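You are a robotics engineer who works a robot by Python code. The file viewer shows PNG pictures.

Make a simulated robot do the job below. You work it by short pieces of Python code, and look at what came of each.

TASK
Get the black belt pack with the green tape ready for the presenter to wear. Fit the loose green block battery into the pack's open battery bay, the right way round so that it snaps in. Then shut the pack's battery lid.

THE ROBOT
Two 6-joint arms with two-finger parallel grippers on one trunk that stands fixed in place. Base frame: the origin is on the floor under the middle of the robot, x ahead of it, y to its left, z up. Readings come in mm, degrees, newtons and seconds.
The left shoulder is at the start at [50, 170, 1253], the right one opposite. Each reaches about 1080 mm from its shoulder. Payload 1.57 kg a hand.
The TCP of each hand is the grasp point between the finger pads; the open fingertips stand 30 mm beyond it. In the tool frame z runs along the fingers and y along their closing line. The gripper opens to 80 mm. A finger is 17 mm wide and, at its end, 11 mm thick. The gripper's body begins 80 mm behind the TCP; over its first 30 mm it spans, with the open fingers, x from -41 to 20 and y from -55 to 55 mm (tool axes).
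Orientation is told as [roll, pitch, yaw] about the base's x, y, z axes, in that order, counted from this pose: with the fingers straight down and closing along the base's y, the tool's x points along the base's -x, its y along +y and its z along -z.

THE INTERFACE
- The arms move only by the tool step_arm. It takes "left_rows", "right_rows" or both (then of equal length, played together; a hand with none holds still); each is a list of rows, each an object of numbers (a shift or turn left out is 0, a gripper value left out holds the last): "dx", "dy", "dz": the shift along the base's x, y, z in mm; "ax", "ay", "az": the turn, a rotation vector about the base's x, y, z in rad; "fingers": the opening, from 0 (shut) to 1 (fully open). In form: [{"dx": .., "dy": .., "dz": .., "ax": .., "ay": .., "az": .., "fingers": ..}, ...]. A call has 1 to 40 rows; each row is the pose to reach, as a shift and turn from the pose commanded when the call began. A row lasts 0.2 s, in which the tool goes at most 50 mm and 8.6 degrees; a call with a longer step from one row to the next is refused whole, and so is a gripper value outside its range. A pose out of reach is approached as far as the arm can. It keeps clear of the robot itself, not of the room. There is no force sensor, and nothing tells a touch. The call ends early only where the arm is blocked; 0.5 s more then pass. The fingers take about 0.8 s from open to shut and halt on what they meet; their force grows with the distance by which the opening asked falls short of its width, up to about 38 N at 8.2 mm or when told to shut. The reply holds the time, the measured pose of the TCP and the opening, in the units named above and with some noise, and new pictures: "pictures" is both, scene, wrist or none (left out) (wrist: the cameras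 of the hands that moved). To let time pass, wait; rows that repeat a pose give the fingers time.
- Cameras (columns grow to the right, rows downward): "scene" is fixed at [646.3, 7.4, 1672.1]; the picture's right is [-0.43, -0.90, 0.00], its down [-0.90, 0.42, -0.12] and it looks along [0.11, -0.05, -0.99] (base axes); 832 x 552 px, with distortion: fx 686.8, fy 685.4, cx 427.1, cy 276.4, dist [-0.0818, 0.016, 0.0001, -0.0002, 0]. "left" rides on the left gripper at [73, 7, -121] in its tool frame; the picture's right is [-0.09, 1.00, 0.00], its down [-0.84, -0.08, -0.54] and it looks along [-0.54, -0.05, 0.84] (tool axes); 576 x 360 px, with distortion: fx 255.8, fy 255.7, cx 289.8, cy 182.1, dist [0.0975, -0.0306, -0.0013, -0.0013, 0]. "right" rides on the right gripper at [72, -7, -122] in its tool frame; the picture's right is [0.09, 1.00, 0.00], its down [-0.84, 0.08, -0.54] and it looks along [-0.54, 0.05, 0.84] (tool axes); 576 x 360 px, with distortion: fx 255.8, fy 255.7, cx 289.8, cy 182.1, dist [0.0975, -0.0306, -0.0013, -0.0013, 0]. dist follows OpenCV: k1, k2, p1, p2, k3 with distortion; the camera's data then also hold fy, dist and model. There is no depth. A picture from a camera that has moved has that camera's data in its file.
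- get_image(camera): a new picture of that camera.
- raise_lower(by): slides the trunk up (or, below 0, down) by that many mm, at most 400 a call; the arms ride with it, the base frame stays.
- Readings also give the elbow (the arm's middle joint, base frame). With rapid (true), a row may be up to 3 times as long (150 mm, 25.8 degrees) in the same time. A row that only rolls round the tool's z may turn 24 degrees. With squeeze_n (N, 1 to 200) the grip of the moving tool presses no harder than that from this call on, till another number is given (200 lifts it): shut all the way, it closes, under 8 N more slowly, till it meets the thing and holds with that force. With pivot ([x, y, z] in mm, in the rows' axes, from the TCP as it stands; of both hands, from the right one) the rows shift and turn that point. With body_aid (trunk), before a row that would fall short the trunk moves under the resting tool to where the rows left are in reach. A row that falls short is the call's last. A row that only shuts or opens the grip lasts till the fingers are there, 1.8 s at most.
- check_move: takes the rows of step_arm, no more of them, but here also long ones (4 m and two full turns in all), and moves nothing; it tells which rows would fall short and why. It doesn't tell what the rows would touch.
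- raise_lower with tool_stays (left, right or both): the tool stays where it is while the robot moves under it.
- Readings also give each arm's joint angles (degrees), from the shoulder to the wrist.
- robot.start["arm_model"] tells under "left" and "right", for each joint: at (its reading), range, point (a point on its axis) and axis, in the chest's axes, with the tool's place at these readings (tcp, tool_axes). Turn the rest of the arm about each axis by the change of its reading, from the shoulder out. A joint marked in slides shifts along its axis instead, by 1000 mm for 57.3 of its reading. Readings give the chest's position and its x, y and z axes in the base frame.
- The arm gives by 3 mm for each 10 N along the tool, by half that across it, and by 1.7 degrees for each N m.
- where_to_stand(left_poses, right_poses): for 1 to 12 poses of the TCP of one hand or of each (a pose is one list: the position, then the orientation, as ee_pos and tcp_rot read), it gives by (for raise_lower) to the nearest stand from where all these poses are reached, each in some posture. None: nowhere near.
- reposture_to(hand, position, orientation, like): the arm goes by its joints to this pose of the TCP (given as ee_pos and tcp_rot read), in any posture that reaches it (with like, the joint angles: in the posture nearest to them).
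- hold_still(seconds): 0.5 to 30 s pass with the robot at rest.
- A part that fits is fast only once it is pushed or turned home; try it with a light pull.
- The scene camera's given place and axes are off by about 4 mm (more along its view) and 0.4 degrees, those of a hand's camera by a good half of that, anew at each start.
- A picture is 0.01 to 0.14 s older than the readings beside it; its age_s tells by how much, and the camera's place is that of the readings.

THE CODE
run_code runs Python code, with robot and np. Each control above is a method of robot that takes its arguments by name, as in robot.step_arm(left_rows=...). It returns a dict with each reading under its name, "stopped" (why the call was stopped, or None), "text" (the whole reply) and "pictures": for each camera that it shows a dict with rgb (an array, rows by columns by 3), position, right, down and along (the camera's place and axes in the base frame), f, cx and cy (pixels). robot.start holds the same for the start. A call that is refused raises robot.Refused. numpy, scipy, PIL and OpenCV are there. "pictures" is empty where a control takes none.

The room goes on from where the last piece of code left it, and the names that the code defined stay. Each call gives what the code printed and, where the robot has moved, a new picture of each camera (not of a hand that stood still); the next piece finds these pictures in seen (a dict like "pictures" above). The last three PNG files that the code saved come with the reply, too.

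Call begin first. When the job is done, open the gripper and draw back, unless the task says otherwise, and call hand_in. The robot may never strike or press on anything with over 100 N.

Request:
begin()

```text
The code runs in /workdir/runs/start0.
clock: 0.0
left_ee_pos: [792.8, 171.1, 1031.0]
left_tcp_rot: [0.0, 0.1, 0.0]
left_finger_gap: 80.2
left_joint angles: [0.0, 0.0, 8.4, 11.2, 0.0, -90.0, 0.0]
left_elbow: [689.7, 170.9, 1251.9]
right_ee_pos: [699.5, -361.5, 1029.8]
right_tcp_rot: [0.0, 0.0, 0.0]
right_finger_gap: 79.9
right_joint angles: [16.4, 0.0, 7.8, 7.9, 0.0, -89.9, -16.4]
right_elbow: [600.7, -331.9, 1256.4]
trunk travel left (down, up): [-758.0, 212.0]
chest position: [0.8, 0.1, 1251.9]
chest axes: [[1.0, 0.0002, -0.0016], [-0.0002, 1.0, 0.0003], [0.0016, -0.0003, 1.0]]
at 0 s; pictures: scene, right, left
```

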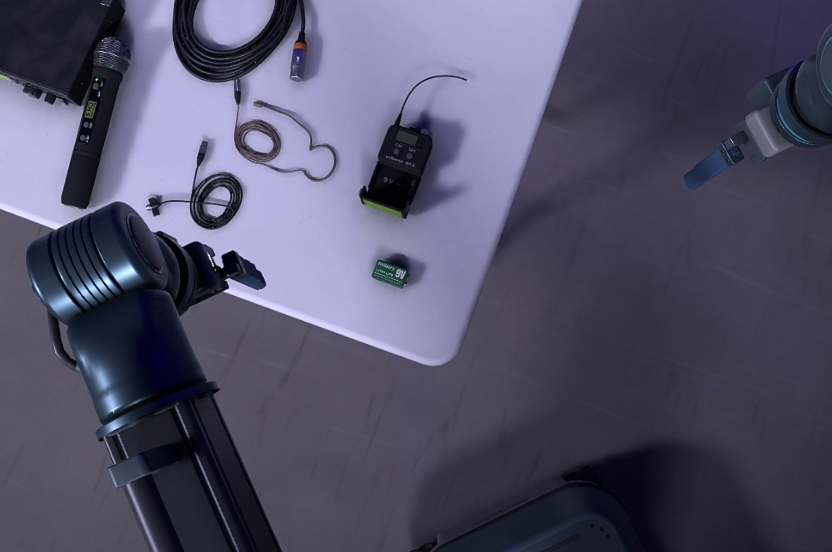

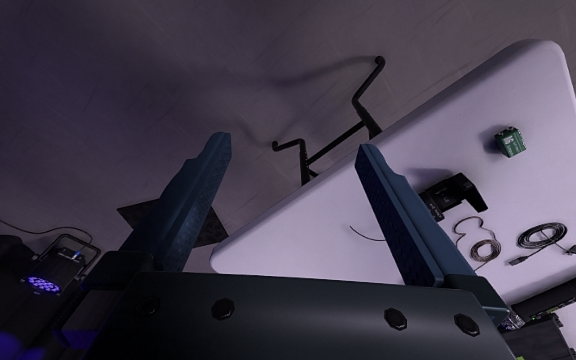

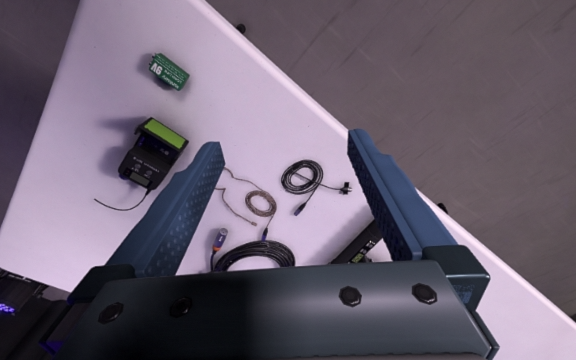

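```python
import cv2, json
from PIL import Image
S=robot.start
print(S.keys())
for k,p in S['pictures'].items():
    print(k,{a:(b if a!='rgb' else b.shape) for a,b in p.items()})
print(json.dumps(S['arm_model'],default=str)[:3000])
def crop(p,box,s,fn):
    im=Image.fromarray(p['rgb'] if isinstance(p,dict) else p).crop(box)
    im=im.resize((int(im.width*s),int(im.height*s)),Image.BICUBIC); im.save(fn)
crop(S['pictures']['scene'],(330,60,490,310),5,'a.png')
crop(S['pictures']['left'],(80,30,240,220),6,'b.png')
crop(S['pictures']['right'],(380,100,560,260),6,'c.png')
```

```text
dict_keys(['stopped', 'text', 'clock', 'left_ee_pos', 'left_tcp_rot', 'left_finger_gap', 'left_joint angles', 'left_elbow', 'right_ee_pos', 'right_tcp_rot', 'right_finger_gap', 'right_joint angles', 'right_elbow', 'trunk travel left (down, up)', 'chest position', 'chest axes', 'pictures', 'arm_model'])
scene {'position': array([ 646.3,    7.4, 1672.1]), 'right': array([-0.4261, -0.9047,  0.    ]), 'down': array([-0.8976,  0.4228, -0.1247]), 'along': array([ 0.1128, -0.0531, -0.9922]), 'f': 686.8, 'cx': 427.1, 'cy': 276.4, 'fy': 685.4, 'dist': array([-0.0818,  0.016 ,  0.0001, -0.0002,  0.    ]), 'model': 'radial', 'age_s': 0.072, 'rgb': (552, 832, 3)}
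right {'position': array([ 626.3, -367.1, 1152.3]), 'right': array([-9.280e-02,  9.957e-01, -2.000e-04]), 'down': array([0.8369, 0.0782, 0.5419]), 'along': array([ 0.5395,  0.0502, -0.8405]), 'f': 255.8, 'cx': 289.8, 'cy': 182.1, 'fy': 255.7, 'dist': array([ 0.0975, -0.0306, -0.0013, -0.0013,  0.    ]), 'model': 'radial', 'age_s': 0.03, 'rgb': (360, 576, 3)}
left {'position': array([ 720.8,  175.8, 1153. ]), 'right': array([ 9.180e-02,  9.958e-01, -8.000e-04]), 'down': array([ 0.8377, -0.0768,  0.5407]), 'along': array([ 0.5385, -0.0503, -0.8411]), 'f': 255.8, 'cx': 289.8, 'cy': 182.1, 'fy': 255.7, 'dist': array([ 0.0975, -0.0306, -0.0013, -0.0013,  0.    ]), 'model': 'radial', 'age_s': 0.045, 'rgb': (360, 576, 3)}
{"left": {"at": [0.0, 0.0, 8.37, 11.21, 0.0, -89.96, 0.0], "range": [[-107.0, 107.0], [0.0, 0.0], [0.0, 14.0], [0.0, 14.0], [-164.0, 164.0], [-115.0, 115.0], [-172.0, 172.0]], "point": [[48.1, 170.3, -109.2], [47.9, 170.4, 0.8], [474.1, 170.4, 1.5], [689.7, 170.4, 1.8], [689.7, 170.4, 1.8], [789.7, 170.4, 2.0], [789.8, 170.3, -63.0]], "axis": [[-0.0016, 0.0003, 1.0], [0.0, 0.0, 0.0], [1.0, 0.0, 0.0016], [1.0, 0.0, 0.0016], [-1.0, 0.0, -0.0016], [0.0, -1.0, 0.0002], [-0.0023, 0.0002, 1.0]], "slides": [false, false, true, true, false, false, false], "tcp": [790.2, 170.3, -218.0], "tool_axes": [[-1.0, 0.0, -0.0023], [0.0, 1.0, -0.0002], [0.0023, -0.0002, -1.0]]}, "right": {"at": [16.42, 0.01, 7.83, 7.94, 0.01, -89.94, -16.44], "range": [[-107.0, 107.0], [0.0, 0.0], [0.0, 14.0], [0.0, 14.0], [-164.0, 164.0], [-115.0, 115.0], [-172.0, 172.0]], "point": [[48.1, -169.7, -109.2], [47.9, -169.6, 0.8], [447.6, -287.4, 1.5], [599.7, -332.3, 1.8], [599.7, -332.3, 1.8], [695.6, -360.5, 2.0], [695.8, -360.6, -63.0]], "axis": [[0.0016, -0.0003, -1.0], [0.0, 0.0, 0.0], [0.9592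, -0.2827, 0.0017], [0.9592, -0.2827, 0.0017], [0.9592, -0.2827, 0.0017], [-0.2827, -0.9592, -0.0004], [0.0028, -0.0004, -1.0]], "slides": [false, false, true, true, false, false, false], "tcp": [696.2, -360.6, -218.0], "tool_axes": [[-1.0, -0.0002, -0.0028], [-0.0002, 1.0, -0.0004], [0.0028, -0.0004, -1.0]]}}
at 0 s; pictures: a.png, b.png, c.png
```

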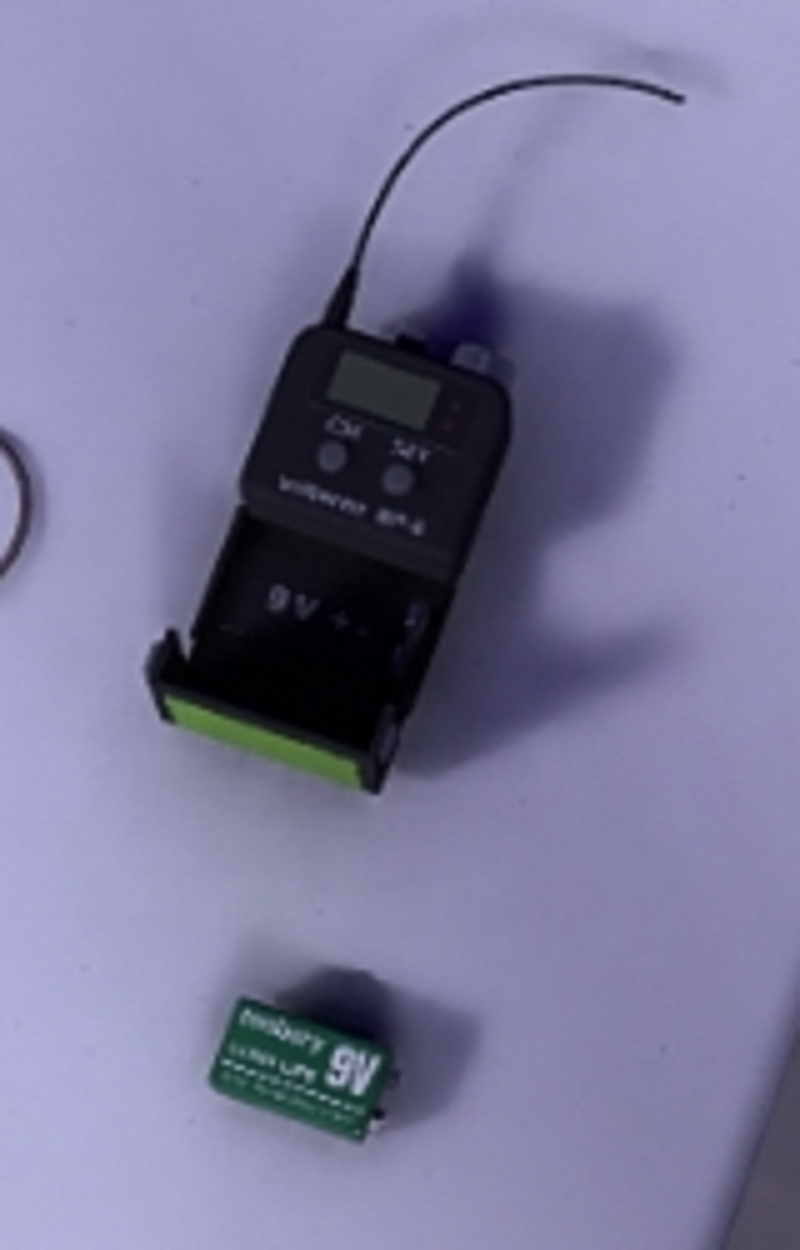

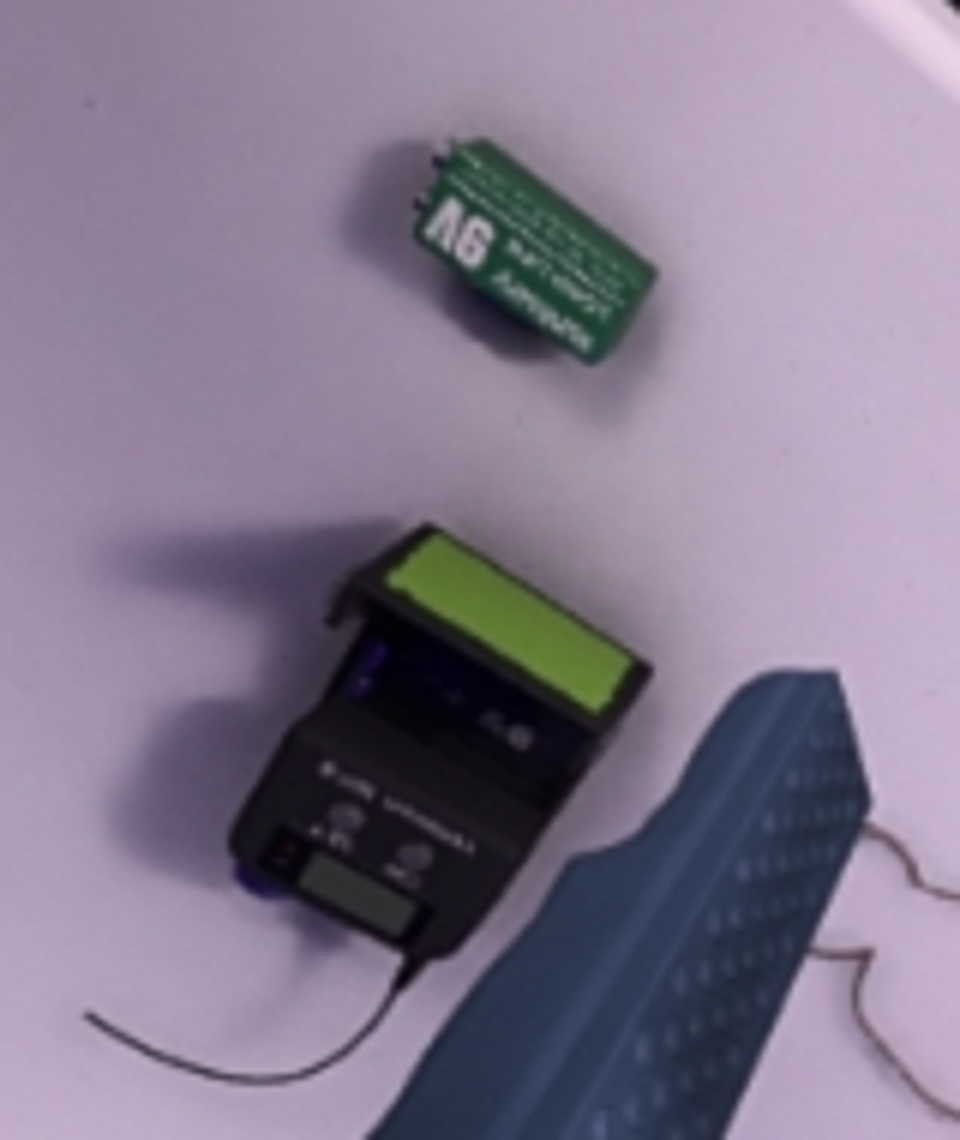

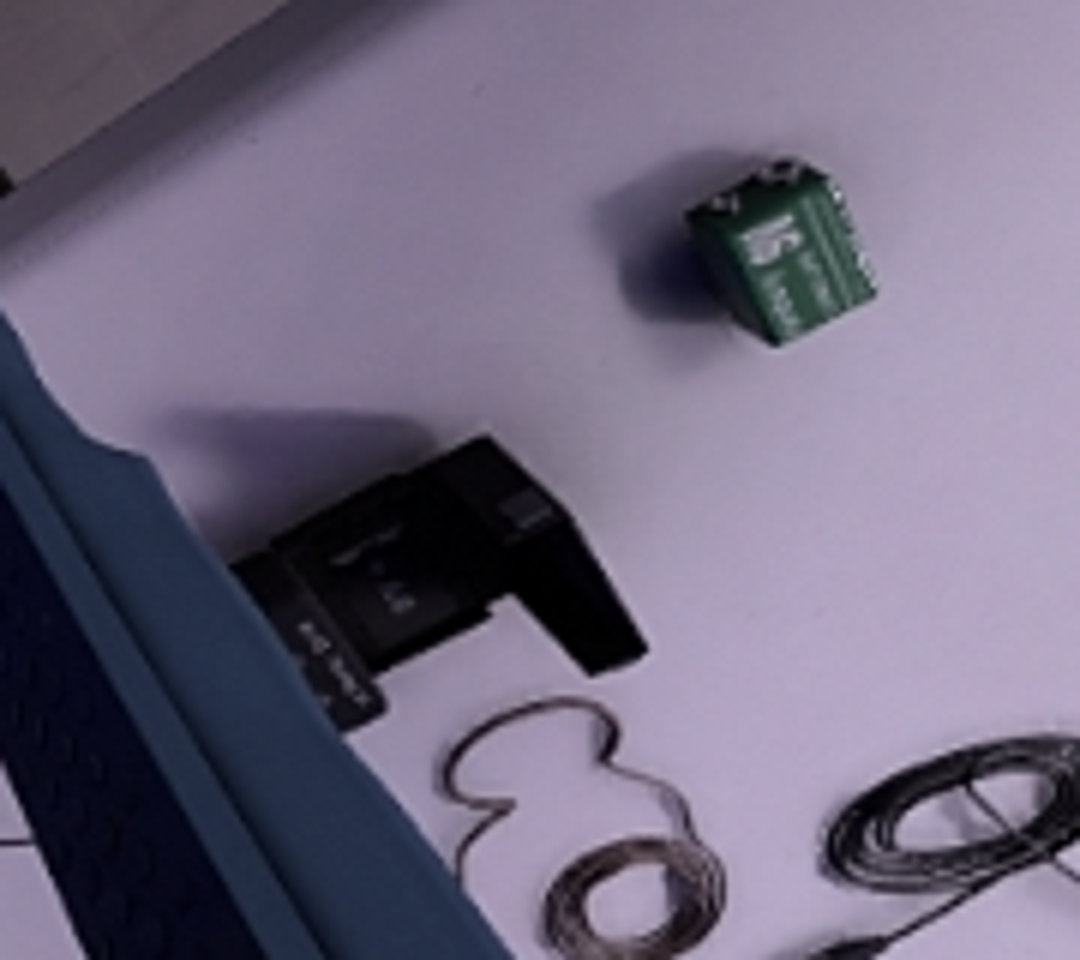

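```python
from scipy.spatial.transform import Rotation as Rot
np.set_printoptions(precision=2,suppress=True)
def KD(p): return np.array([[p['f'],0,p['cx']],[0,p['fy'],p['cy']],[0,0,1.]]),np.array(p['dist'],float)
def Rc(p): return np.array([p['right'],p['down'],p['along']],float)
def ray(p,uv):
    K,D=KD(p)
    n=cv2.undistortPointsIter(np.array(uv,float).reshape(1,1,2),K,D,None,None,(3,100,1e-9)).ravel()
    d=Rc(p).T@np.array([n[0],n[1],1]); return np.array(p['position'],float),d/np.linalg.norm(d)
def proj(p,X):
    K,D=KD(p); X=np.atleast_2d(np.array(X,float))
    c=(X-p['position'])@Rc(p).T
    return cv2.projectPoints(c,np.zeros(3),np.zeros(3),K,D)[0].reshape(-1,2)
def onz(p,uv,z):
    o,d=ray(p,uv); return o+d*(z-o[2])/d[2]
def tri(obs):
    A=np.zeros((3,3));b=np.zeros(3);rs=[]
    for p,uv in obs:
        o,d=ray(p,uv);M=np.eye(3)-np.outer(d,d);A+=M;b+=M@o;rs.append((o,M))
    X=np.linalg.solve(A,b)
    return X,np.array([np.linalg.norm(M@(X-o)) for o,M in rs])
P0=S['pictures']
sc=lambda x,y:(330+(x+.5)/5-.5,60+(y+.5)/5-.5)
lf=lambda x,y:(80+(x+.5)/6-.5,30+(y+.5)/6-.5)
rt=lambda x,y:(380+(x+.5)/6-.5,100+(y+.5)/6-.5)
print('9V',tri([(P0['scene'],sc(353,1070)),(P0['left'],lf(458,233)),(P0['right'],rt(770,240))]))
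print('bat c1',tri([(P0['scene'],sc(243,997)),(P0['left'],lf(595,365)),(P0['right'],rt(778,346))]))
print('bat c2',tri([(P0['scene'],sc(210,1085)),(P0['left'],lf(655,272)),(P0['right'],rt(875,293))]))
print('btn1',tri([(P0['scene'],sc(331,456)),(P0['left'],lf(415,857))]))
print('btn2',tri([(P0['scene'],sc(398,479)),(P0['left'],lf(346,818))]))
print('bay 9V',tri([(P0['scene'],sc(292,603)),(P0['left'],lf(507,730)),(P0['right'],rt(397,597))]))
print('ant tip',tri([(P0['scene'],sc(684,100)),(P0['left'],lf(86,1016))]))
print('lid top L',tri([(P0['scene'],sc(165,718)),(P0['left'],lf(610,730)),(P0['right'],rt(648,652))]))
print('lid top R',tri([(P0['scene'],sc(378,793)),(P0['left'],lf(365,578)),(P0['right'],rt(565,515))]))
print('mic clip',tri([(P0['scene'],(203,141)),(P0['left'],(295,215)),(P0['right'],(506,264))]))
print(S['text'])
```

```text
9V (array([767.91, -11.25, 763.83]), array([0.96, 1.94, 2.04]))
bat c1 (array([798.09,   8.09, 762.75]), array([0.79, 1.61, 2.4 ]))
bat c2 (array([780.85,  26.67, 759.3 ]), array([0.98, 0.47, 1.03]))
btn1 (array([918.86, -74.86, 782.16]), array([0.36, 0.36]))
btn2 (array([905.79, -88.42, 781.35]), array([0.19, 0.19]))
bay 9V (array([892.66, -50.17, 757.57]), array([0.79, 1.36, 1.89]))
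ant tip (array([ 979.61, -210.75,  755.48]), array([0.12, 0.12]))
lid top L (array([875.24,  -4.72, 795.22]), array([5.79, 3.99, 2.21]))
lid top R (array([833.09, -47.52, 794.28]), array([5.54, 3.53, 2.25]))
mic clip (array([1059.19,  157.82,  748.59]), array([3.31, 3.06, 1.59]))
clock: 0.0
left_ee_pos: [792.8, 171.1, 1031.0]
left_tcp_rot: [0.0, 0.1, 0.0]
left_finger_gap: 80.2
left_joint angles: [0.0, 0.0, 8.4, 11.2, 0.0, -90.0, 0.0]
left_elbow: [689.7, 170.9, 1251.9]
right_ee_pos: [699.5, -361.5, 1029.8]
right_tcp_rot: [0.0, 0.0, 0.0]
right_finger_gap: 79.9
right_joint angles: [16.4, 0.0, 7.8, 7.9, 0.0, -89.9, -16.4]
right_elbow: [600.7, -331.9, 1256.4]
trunk travel left (down, up): [-758.0, 212.0]
chest position: [0.8, 0.1, 1251.9]
chest axes: [[1.0, 0.0002, -0.0016], [-0.0002, 1.0, 0.0003], [0.0016, -0.0003, 1.0]]
at 0 s; pictures: none, as the robot has not moved
```

```python
for uv in [(440,364),(580,0),(0,210),(500,230)]:
    print(uv,onz(P0['scene'],uv,745))
for rows in ([{'dz':-20}],[{'dz':-50}],[{'dz':-100}],[{'dz':-200}],[{'dx':50,'dy':-150,'az':-0.77}]):
    r=robot.check_move(left_rows=rows); print(rows,r['text'],'\n')
```

```text
(440, 364) [637.02  -7.32 745.  ]
(580, 0) [1025.25 -417.85  745.  ]
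(0, 210) [1096.89  466.71  745.  ]
(500, 230) [ 767.27 -160.28  745.  ]
[{'dz': -20}] left hand would fall short: row 1 (row 1: the arm can't take that pose from this posture; short by 20.0 mm and 0.0 degrees; no clear posture reaches the last pose from here; with body_aid the robot looks for a place from which the rows are in reach) 

[{'dz': -50}] left hand would fall short: row 1 (row 1: the arm can't take that pose from this posture; short by 49.0 mm and 0.0 degrees; the last pose is in reach with the trunk moved by -50.0 mm; with body_aid the robot looks for a place from which the rows are in reach) 

[{'dz': -100}] left hand would fall short: row 1 (row 1: the arm can't take that pose from this posture; short by 99.0 mm and 0.0 degrees; the last pose is in reach with the trunk moved by -100.0 mm; with body_aid the robot looks for a place from which the rows are in reach) 

[{'dz': -200}] left hand would fall short: row 1 (row 1: the arm can't take that pose from this posture; short by 199.0 mm and 0.0 degrees; the last pose is in reach with the trunk moved by -200.0 mm; with body_aid the robot looks for a place from which the rows are in reach) 

[{'dx': 50, 'dy': -150, 'az': -0.77}] every row is in reach
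at 0 s; pictures: scene
```

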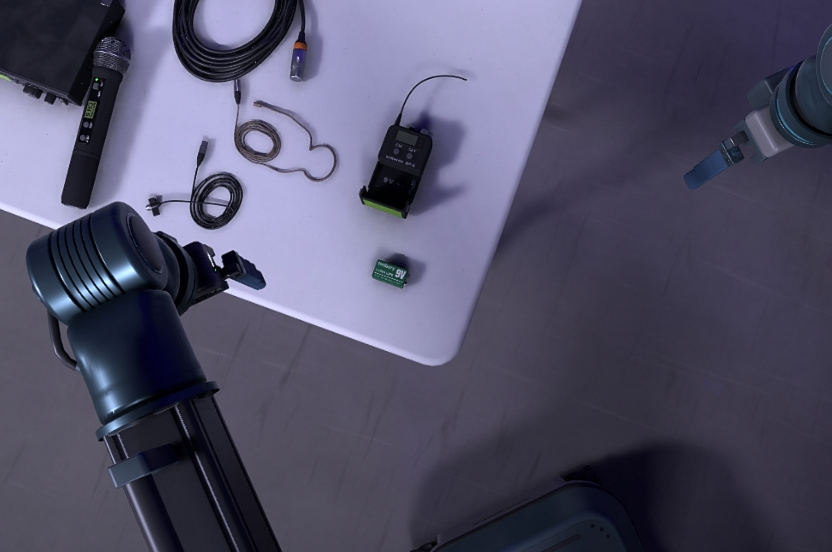

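```python
R0=np.diag([-1.,1,-1])
def RPY(r,p,y): return Rot.from_euler('xyz',[r,p,y],degrees=True).as_matrix()@R0
def toRPY(R): return Rot.from_matrix(R@R0).as_euler('xyz',degrees=True)
LW=220.0
last={k:v for k,v in S.items() if k!='pictures'}
def upd(r):
    for k,v in r.items():
        if k!='pictures': last[k]=v
    return r
def meas(h): return np.array(last[h+'_ee_pos'],float),RPY(*last[h+'_tcp_rot'])
cmd={'left':[np.array([792.6,170.8,1031.]),RPY(0,0,0)],'right':[np.array([699.,-361.2,1030.5]),RPY(0,0,0)]}
def st():
    print('t',last['clock'],'stopped',last.get('stopped'),'chest',last['chest position'])
    for h in ('left','right'):
        print(' ',h,last[h+'_ee_pos'],last[h+'_tcp_rot'],'gap',last[h+'_finger_gap'],'q',last[h+'_joint angles'],'cmd',cmd[h][0],toRPY(cmd[h][1]))
def mkrows(h,xy,R=None,step=30,astep=6,fingers=None,n=None):
    p0,Ra=cmd[h]; R=Ra if R is None else R
    rv=Rot.from_matrix(R@Ra.T).as_rotvec()
    wz=p0[2]-LW*Ra[2,2]
    xy=np.array(xy[:2],float)
    if n is None:
        n=int(max(1,np.ceil(np.hypot(np.linalg.norm(xy-p0[:2]),LW*abs(R[2,2]-Ra[2,2])*1.5)/step),np.ceil(np.degrees(np.linalg.norm(rv))/astep)))
    rows=[]
    for i in range(1,n+1):
        t=i/n; Ri=Rot.from_rotvec(rv*t).as_matrix()@Ra
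        p=np.r_[p0[:2]+(xy-p0[:2])*t,wz+LW*Ri[2,2]]
        d=p-p0; row=dict(dx=d[0],dy=d[1],dz=d[2],ax=rv[0]*t,ay=rv[1]*t,az=rv[2]*t)
        row={k:float(v) for k,v in row.items()}
        if fingers is not None: row['fingers']=fingers
        rows.append(row)
    return rows,p,R
def go(h,xy,R=None,step=30,astep=6,fingers=None,n=None,check=True,**kw):
    rows,p,R=mkrows(h,xy,R,step,astep,fingers,n)
    assert len(rows)<=40,len(rows)
    if check:
        c=robot.check_move(**{h+'_rows':rows})
        if 'every row is in reach' not in c['text']:
            print('CHECK',c['text']); raise RuntimeError('not reachable')
    r=upd(robot.step_arm(**{h+'_rows':rows},**kw))
    cmd[h]=[p,R]
    if r['stopped']: print('STOPPED',r['text'])
    return r
def lift(by,**kw):
    r=upd(robot.raise_lower(by=float(by),**kw))
    for h in cmd: cmd[h][0]=cmd[h][0]+[0,0,by]
    if r['stopped']: print('STOPPED',r['text'])
    return r
r=go('left',(850,-15),RPY(0,0,-44)); print(r['text']); st()
r=lift(-130); print(r['text']); st()
```

```text
clock: 2.8
left_ee_pos: [851.3, -17.9, 1031.4]
left_tcp_rot: [-0.1, 0.1, -43.9]
left_finger_gap: 80.2
left_joint angles: [-13.1, 0.0, 10.7, 13.4, 0.1, -89.9, -30.7]
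left_elbow: [753.5, 8.1, 1253.9]
right_ee_pos: [699.7, -361.7, 1029.7]
right_tcp_rot: [0.0, 0.1, 0.0]
right_finger_gap: 79.9
right_joint angles: [16.4, 0.0, 7.8, 7.9, 0.0, -90.0, -16.4]
right_elbow: [600.9, -332.9, 1253.5]
left joints allow a turn about the tool's z of: [140.0, -200.0]
trunk travel left (down, up): [-758.0, 212.0]
chest position: [1.0, -0.2, 1251.9]
chest axes: [[1.0, 0.0, -0.0017], [0.0, 1.0, 0.0006], [0.0017, -0.0006, 1.0]]
t 2.8 stopped None chest [1.0, -0.2, 1251.9]
  left [851.3, -17.9, 1031.4] [-0.1, 0.1, -43.9] gap 80.2 q [-13.1, 0.0, 10.7, 13.4, 0.1, -89.9, -30.7] cmd [ 850.  -15. 1031.] [  0.   0. -44.]
  right [699.7, -361.7, 1029.7] [0.0, 0.1, 0.0] gap 79.9 q [16.4, 0.0, 7.8, 7.9, 0.0, -90.0, -16.4] cmd [ 699.  -361.2 1030.5] [0. 0. 0.]
clock: 4.6
left_ee_pos: [851.4, -17.6, 900.4]
left_tcp_rot: [-0.1, 0.1, -43.9]
left_finger_gap: 80.2
left_joint angles: [-13.1, 0.0, 10.7, 13.4, 0.1, -89.9, -30.7]
left_elbow: [750.0, 6.6, 1119.8]
right_ee_pos: [700.9, -362.9, 899.3]
right_tcp_rot: [0.1, 0.1, 0.0]
right_finger_gap: 79.9
right_joint angles: [16.5, 0.0, 7.8, 8.0, 0.0, -90.0, -16.5]
right_elbow: [603.3, -331.1, 1122.7]
trunk travel left (down, up): [-628.0, 342.0]
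chest position: [2.7, -2.2, 1120.8]
chest axes: [[1.0, 0.0, -0.0021], [0.0, 1.0, 0.0006], [0.0021, -0.0006, 1.0]]
t 4.6 stopped None chest [2.7, -2.2, 1120.8]
  left [851.4, -17.6, 900.4] [-0.1, 0.1, -43.9] gap 80.2 q [-13.1, 0.0, 10.7, 13.4, 0.1, -89.9, -30.7] cmd [850. -15. 901.] [  0.   0. -44.]
  right [700.9, -362.9, 899.3] [0.1, 0.1, 0.0] gap 79.9 q [16.5, 0.0, 7.8, 8.0, 0.0, -90.0, -16.5] cmd [ 699.  -361.2  900.5] [0. 0. 0.]
at 5 s; pictures: scene, right, left
```

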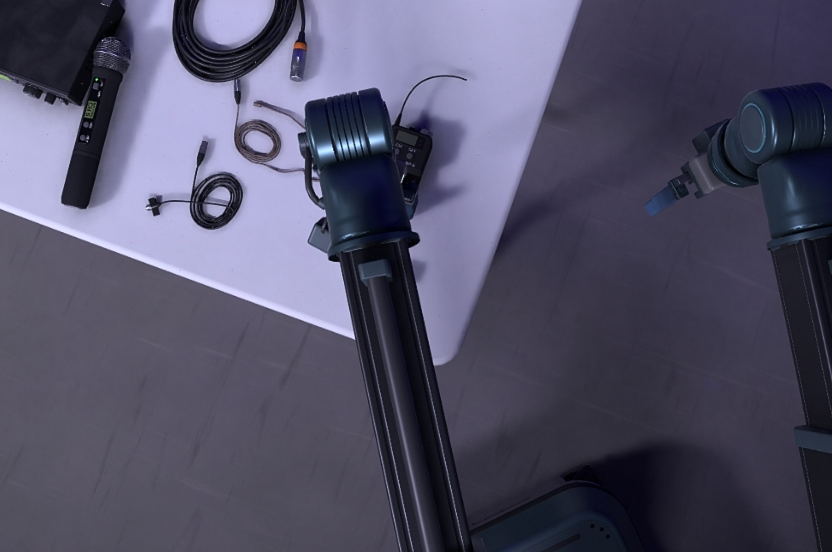

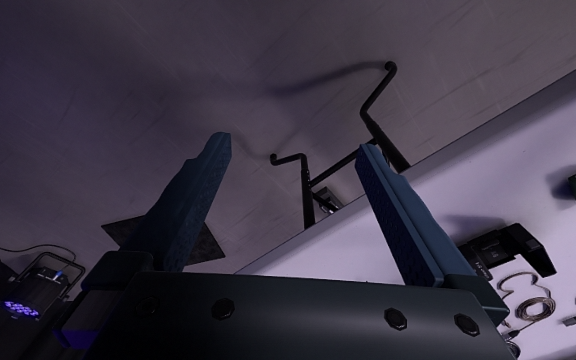

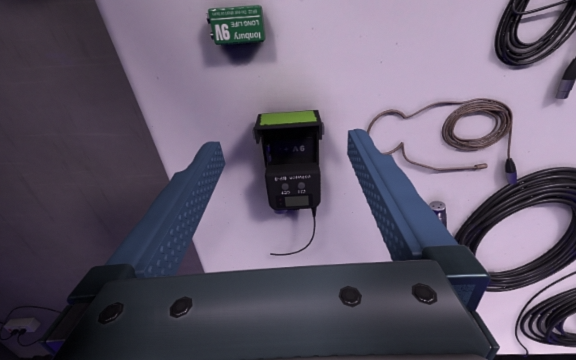

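```python
def snap(cam,n=6):
    ps=[]
    for i in range(n):
        r=upd(robot.get_image(camera=cam)); ps.append(r['pictures'][cam])
    p=dict(ps[-1])
    p['rgb']=np.mean([q['rgb'].astype(float) for q in ps],0)
    for k in ('position','right','down','along'):
        p[k]=np.mean([q[k] for q in ps],0)
    U,_,Vt=np.linalg.svd(np.array([p['right'],p['down'],p['along']])); R=U@Vt
    p['right'],p['down'],p['along']=R
    p['possd']=np.std([q['position'] for q in ps],0)
    return p
def show(p,box,s,fn,g=1.0,gain=1.0,grid=0,pts=None,lines=None):
    x0,y0,x1,y1=box
    a=np.asarray(p['rgb'],np.float32)[y0:y1,x0:x1]/255
    a=cv2.resize(a,None,fx=s,fy=s,interpolation=cv2.INTER_CUBIC)
    a=(np.clip(a*gain,0,1)**g*255).astype(np.uint8).copy()
    f=lambda u,v:(int(round((u-x0+.5)*s-.5)),int(round((v-y0+.5)*s-.5)))
    if grid:
        for u in range(-(-x0//grid)*grid,x1,grid):
            X=f(u,y0)[0]; cv2.line(a,(X,0),(X,8),(255,255,0),1); cv2.putText(a,str(u),(X-12,20),0,.38,(255,255,0),1)
        for v in range(-(-y0//grid)*grid,y1,grid):
            Y=f(x0,v)[1]; cv2.line(a,(0,Y),(8,Y),(255,255,0),1); cv2.putText(a,str(v),(10,Y+4),0,.38,(255,255,0),1)
    if pts is not None:
        for u,v in pts: cv2.drawMarker(a,f(u,v),(255,0,0),cv2.MARKER_CROSS,9,1)
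    if lines is not None:
        for L in lines:
            col=(255,60,60)
            if isinstance(L,tuple): L,col=L
            cv2.polylines(a,[np.array([f(u,v) for u,v in L],np.int32)],False,col,1,cv2.LINE_AA)
    Image.fromarray(a).save(fn)
A1=snap('left'); print(A1['position'],A1['possd'],last['clock'])
show(A1,(235,95,345,225),8,'a.png',g=0.5,grid=10)
show(A1,(190,0,290,70),8,'b.png',g=0.8,grid=10)
B1=snap('right')
show(B1,(450,200,576,300),8,'c.png',g=0.5,grid=10)
```

```text
[ 804.7   37.5 1019.1] [0. 0. 0.] 4.6
at 5 s; pictures: a.png, b.png, c.png
```

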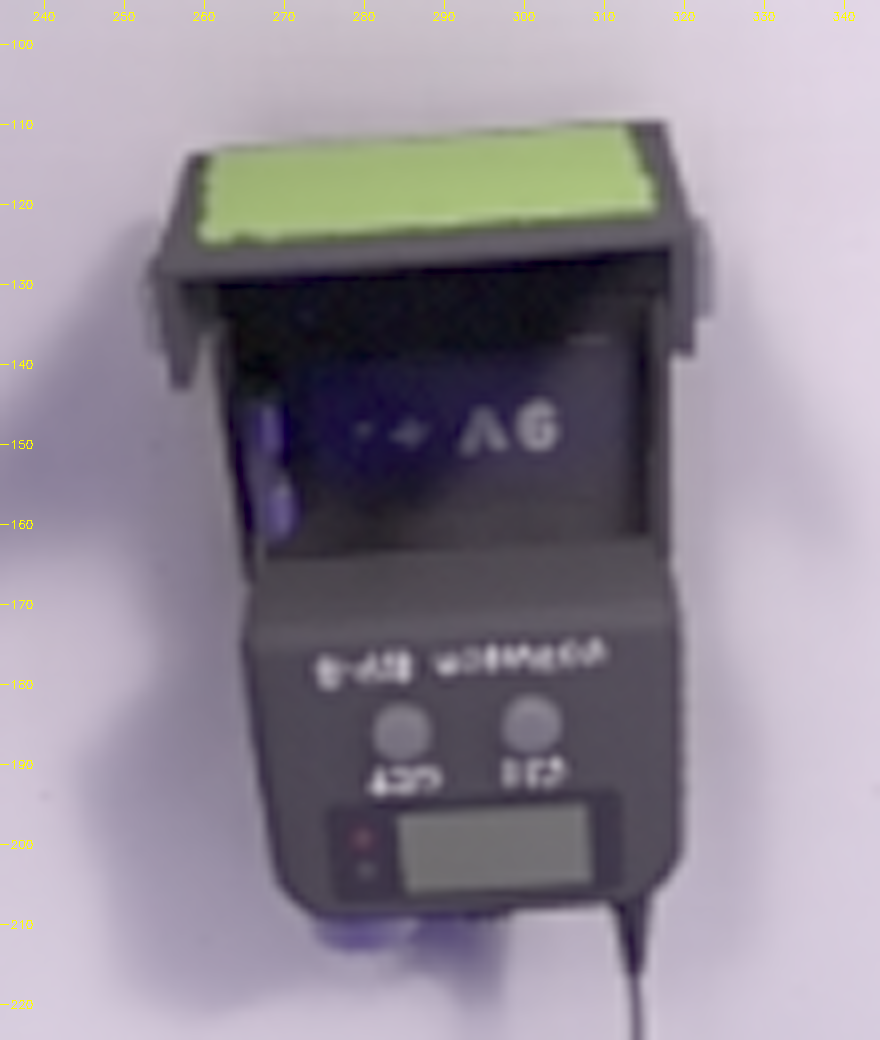

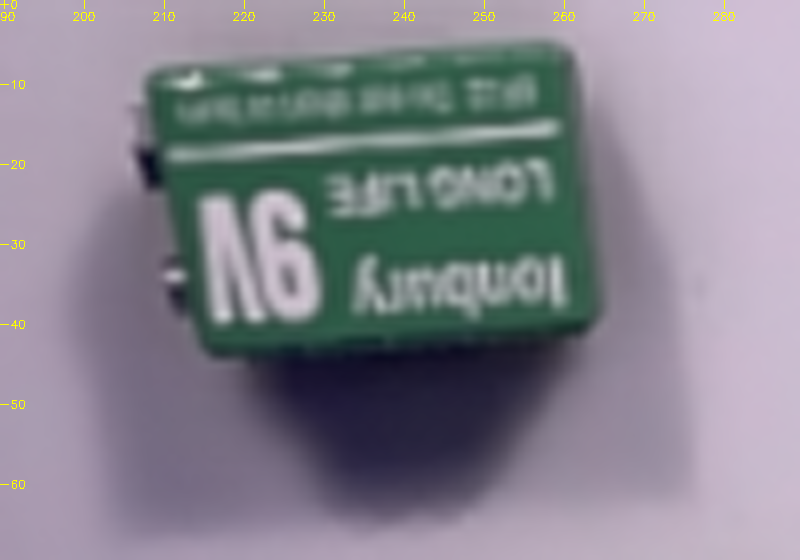

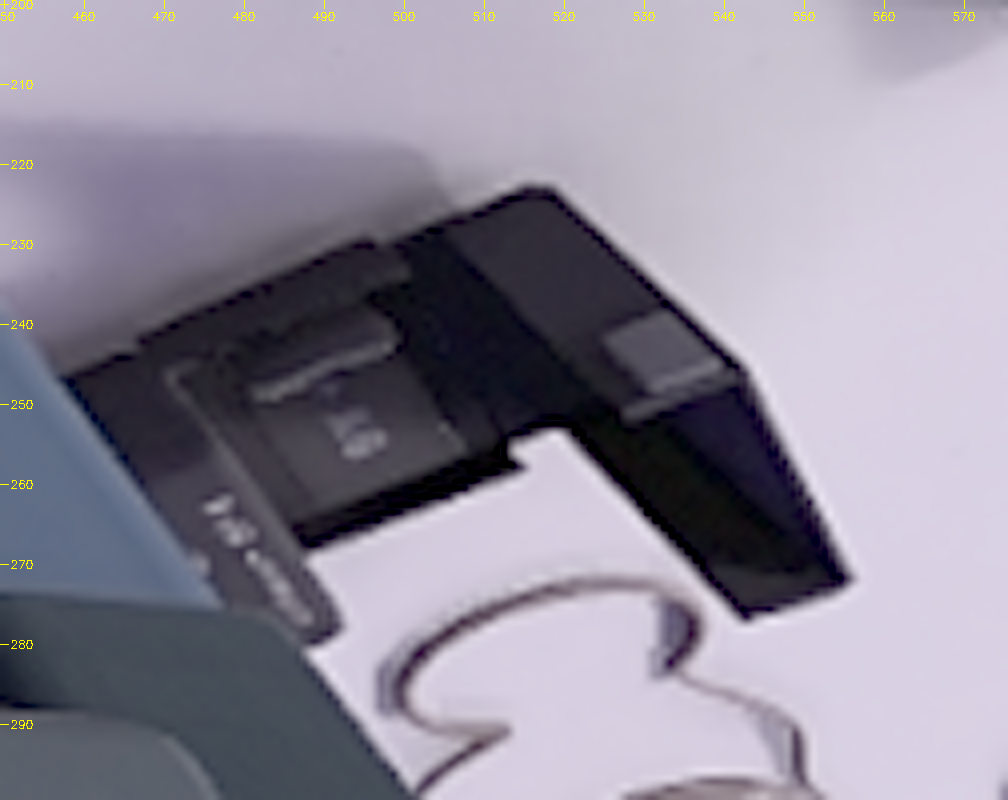

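```python
print(tri([(A1,(253.5,128)),(B1,(542,245))]))
print(tri([(A1,(321,124)),(B1,(555.5,271.5))]))
print('btn',tri([(A1,(301,185)),(P0['scene'],sc(331,456)),(P0['left'],lf(415,857))]))
print('btn',tri([(A1,(284.8,186)),(P0['scene'],sc(398,479)),(P0['left'],lf(346,818))]))
print('9V',tri([(A1,(298.5,148)),(P0['scene'],sc(292,603)),(B1,(493.5,253.5))]))
r=go('left',(890,-40),RPY(0,0,-134))
lift(-40); st()
A2=snap('left')
c=proj(A2,[890,-50,765])[0].astype(int);print(c)
show(A2,(c[0]-90,c[1]-65,c[0]+80,c[1]+55),7,'a.png',g=0.5,grid=10)
```

```text
(array([835.04, -49.43, 792.46]), array([1.13, 1.13]))
(array([878.67,  -5.71, 792.39]), array([1.82, 1.82]))
btn (array([918.74, -74.76, 780.58]), array([1.7 , 0.92, 1.05]))
btn (array([905.83, -88.26, 779.77]), array([1.57, 0.63, 1.09]))
9V (array([893.39, -49.9 , 754.18]), array([0.54, 0.88, 1.29]))
t 9.3 stopped None chest [1.3, -1.0, 1081.6]
  left [890.9, -42.3, 860.0] [-0.2, 0.0, -133.9] gap 80.2 q [-14.1, 0.0, 13.1, 13.6, -0.1, -90.0, -119.7] cmd [890. -40. 861.] [   0.    0. -134.]
  right [699.7, -361.6, 860.9] [0.0, 0.1, 0.0] gap 79.9 q [16.4, 0.0, 7.8, 8.0, 0.0, -90.0, -16.5] cmd [ 699.  -361.2  860.5] [0. 0. 0.]
[296 122]
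at 9 s; pictures: scene, right, left, a.png
```

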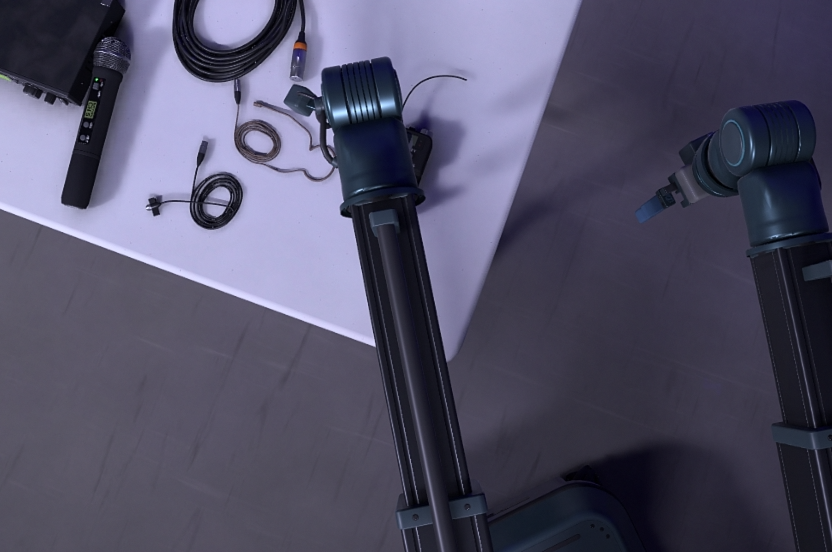

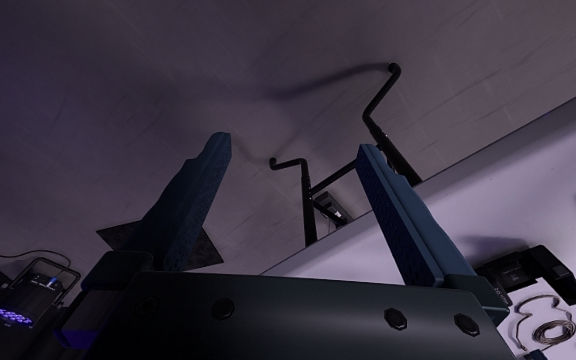

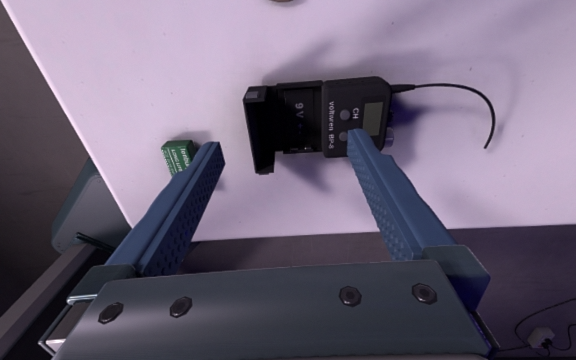

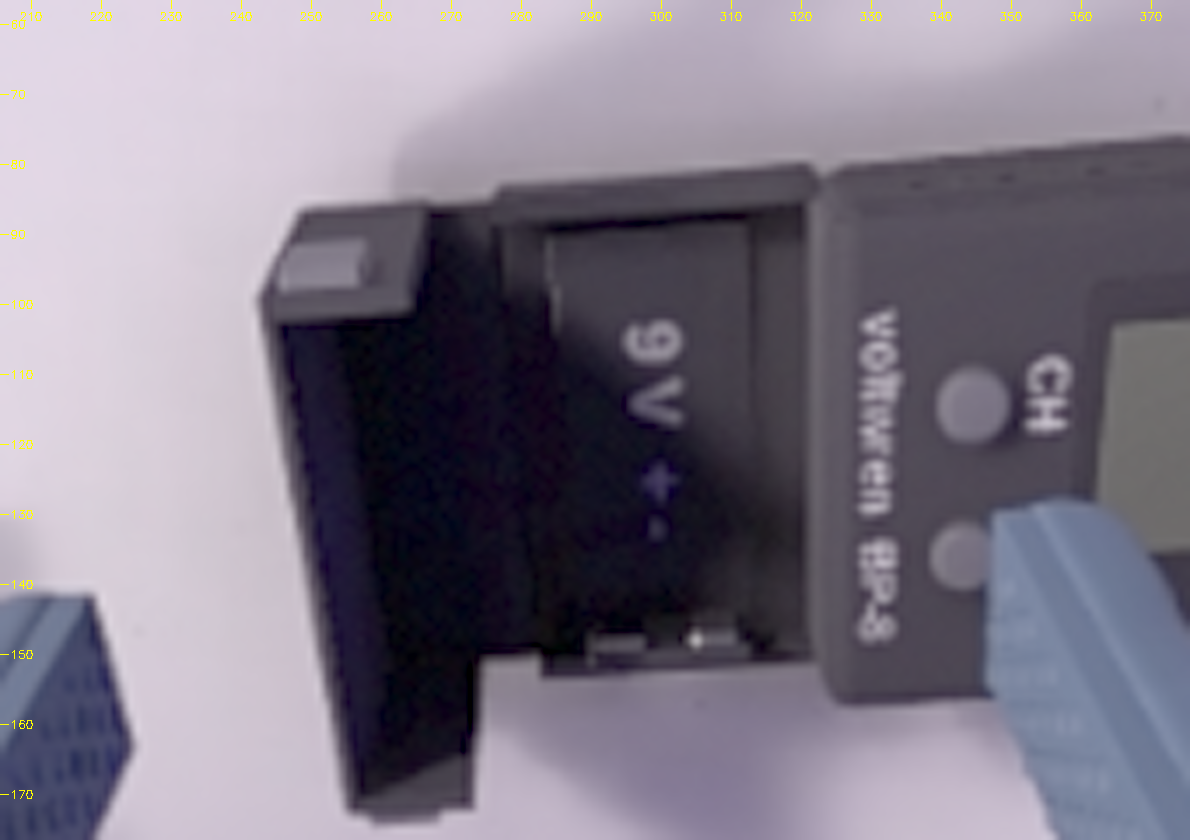

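```python
r=go('left',(912,5),RPY(0,0,-134))
lift(-50); st()
A3=snap('left')
c=proj(A3,[880,-62,765])[0].astype(int);print(c)
show(A3,(c[0]-60,c[1]-55,c[0]+60,c[1]+40),9,'a.png',g=0.5,grid=10)
show(A3,(c[0]-30,c[1]-20,c[0]+30,c[1]+25),18,'b.png',g=0.6,gain=2.5,grid=10)
```

```text
CHECK left hand would fall short: row 2 (row 2: joint 2, 3 at its end (1 is at the shoulder); short by 16.0 mm and 0.0 degrees; no clear posture reaches the last pose from here; with body_aid the robot looks for a place from which the rows are in reach)
Traceback (most recent call last):
  File "code7", line 2, in <module>
    r=go('left',(912,5),RPY(0,0,-134))
  File "code4", line 39, in go
    print('CHECK',c['text']); raise RuntimeError('not reachable')
                              ^^^^^^^^^^^^^^^^^^^^^^^^^^^^^^^^^^^
RuntimeError: not reachable
at 9 s; pictures: scene
```

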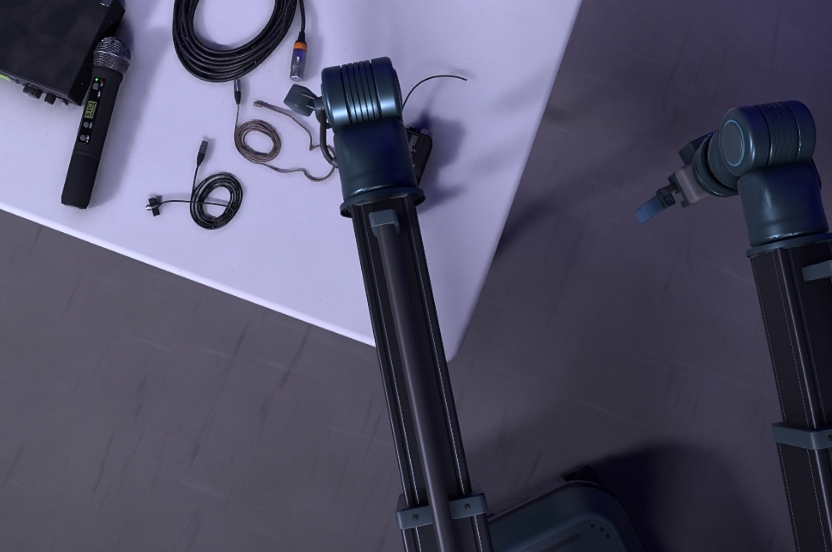

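```python
def tilt(R,axis_deg,ang):
    # turn R about the horizontal axis with heading axis_deg
    a=np.radians(axis_deg); return Rot.from_rotvec(np.radians(ang)*np.array([np.cos(a),np.sin(a),0])).as_matrix()@R
Rv=tilt(RPY(0,0,-134),46,-8); print(Rv[:,2])
r=go('left',(925,-8),Rv)
lift(-42); st()
A3=snap('left')
c=proj(A3,[880,-62,765])[0].astype(int);print(c)
show(A3,(c[0]-60,c[1]-55,c[0]+60,c[1]+40),9,'a.png',g=0.5,grid=10)
show(A3,(c[0]-30,c[1]-20,c[0]+30,c[1]+25),18,'b.png',g=0.6,gain=2.5,grid=10)
```

```text
[ 0.1  -0.1  -0.99]
t 11.3 stopped None chest [1.6, -0.5, 1039.3]
  left [927.3, -9.4, 821.0] [8.0, -0.1, -133.8] gap 80.2 q [-10.4, 0.0, 13.3, 13.6, 4.5, -83.3, -123.7] cmd [925.    -8.   821.14] [   8.    0. -134.]
  right [699.3, -360.6, 818.5] [0.0, 0.1, 0.0] gap 79.9 q [16.5, 0.0, 7.8, 7.9, 0.0, -90.0, -16.5] cmd [ 699.  -361.2  818.5] [0. 0. 0.]
[289 209]
at 11 s; pictures: scene, right, left, a.png, b.png
```

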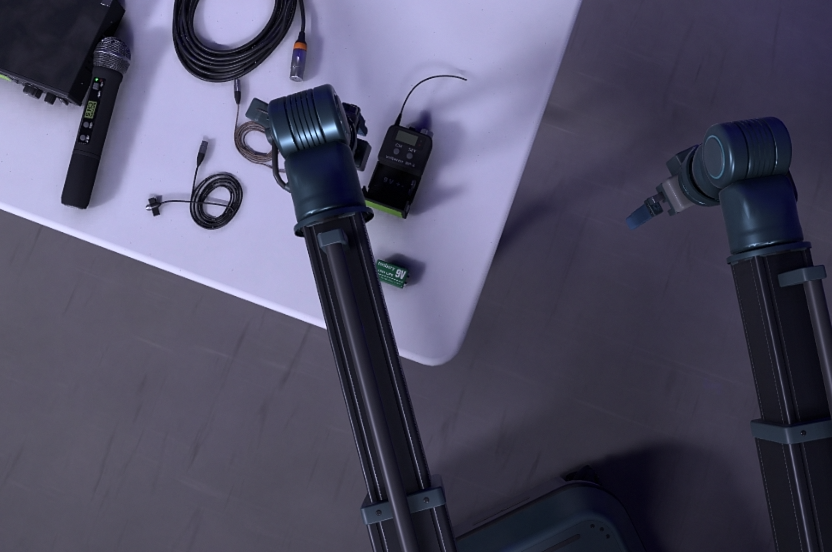

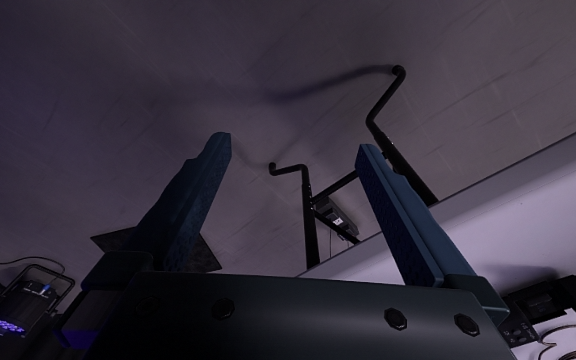

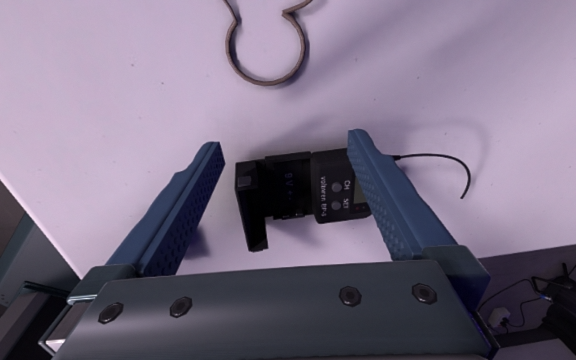

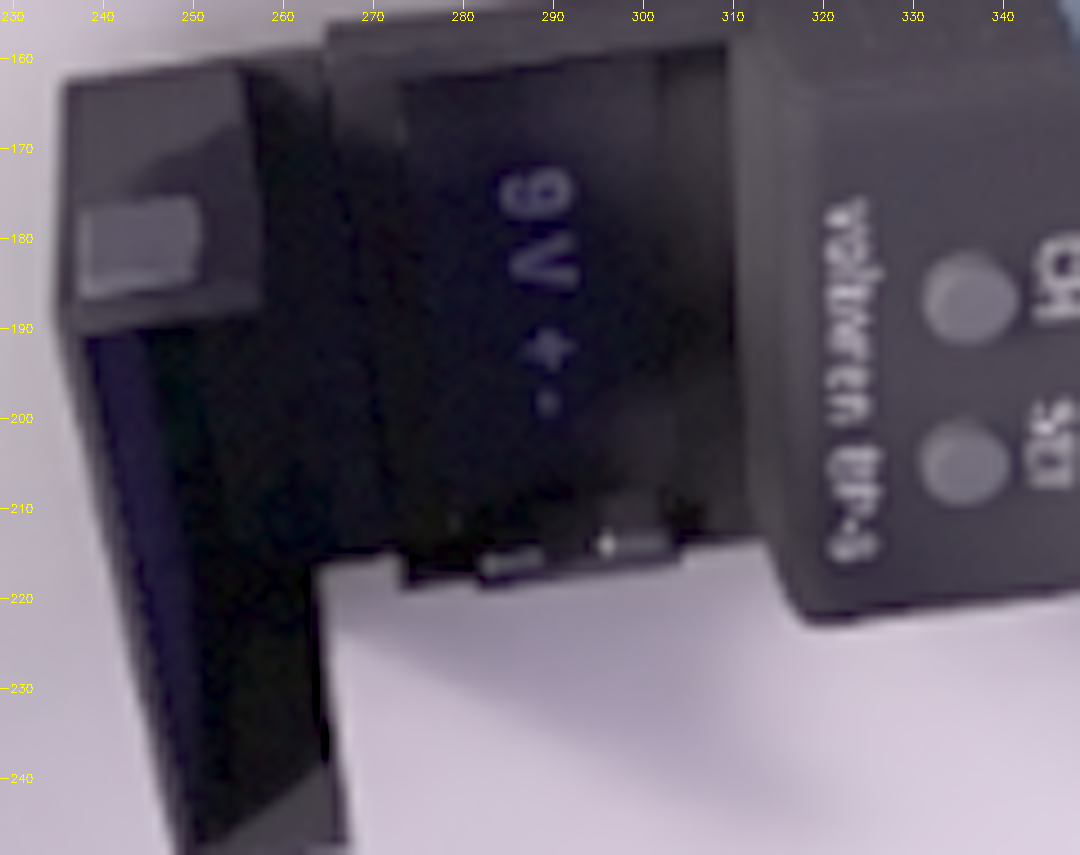

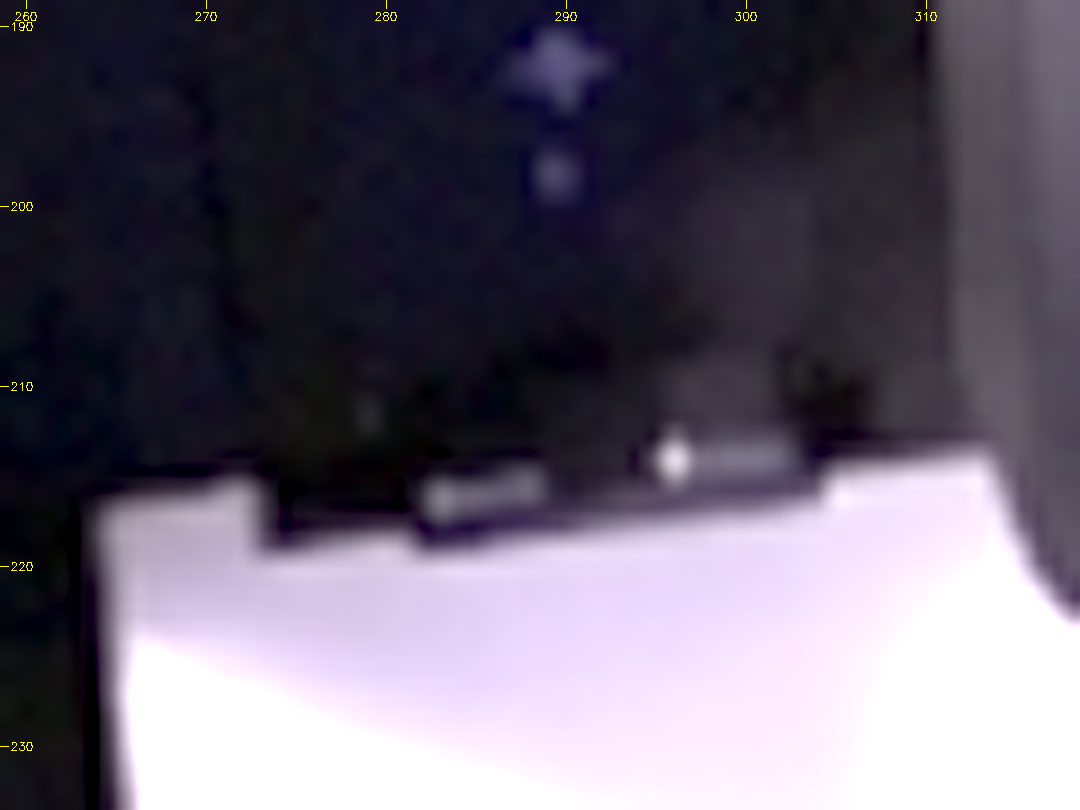

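```python
lift(30)
r=go('left',(880,-45),RPY(0,0,-44)); st()
A4=snap('left')
r=go('left',(880,-60),RPY(0,0,46)); st()
A5=snap('left')
c=proj(A5,[890,-50,765])[0].astype(int);print(c)
show(A5,(c[0]-75,c[1]-60,c[0]+75,c[1]+60),8,'a.png',g=0.5,grid=10)
c=proj(A4,[890,-50,765])[0].astype(int);print(c)
show(A4,(c[0]-60,c[1]-60,c[0]+60,c[1]+70),8,'b.png',g=0.5,grid=10)
```

```text
t 15.8 stopped None chest [0.9, -1.7, 1069.9]
  left [882.6, -47.1, 848.3] [0.3, 0.1, -43.9] gap 80.2 q [-14.7, 0.0, 13.0, 13.3, -0.2, -89.9, -29.1] cmd [880. -45. 849.] [  0.   0. -44.]
  right [699.0, -362.1, 847.7] [0.0, 0.1, 0.0] gap 79.9 q [16.5, 0.0, 7.8, 7.9, 0.0, -90.0, -16.5] cmd [ 699.  -361.2  848.5] [0. 0. 0.]
t 19.4 stopped None chest [0.9, -1.7, 1069.9]
  left [883.2, -61.9, 848.2] [0.0, -0.2, 46.1] gap 80.2 q [-15.7, 0.0, 13.1, 13.4, -0.3, -90.0, 61.9] cmd [880. -60. 849.] [ 0.  0. 46.]
  right [699.0, -362.1, 847.7] [0.0, 0.1, 0.0] gap 79.9 q [16.5, 0.0, 7.8, 7.9, 0.0, -90.0, -16.5] cmd [ 699.  -361.2  848.5] [0. 0. 0.]
[294 136]
[295 129]
at 19 s; pictures: scene, right, left, a.png, b.png
```

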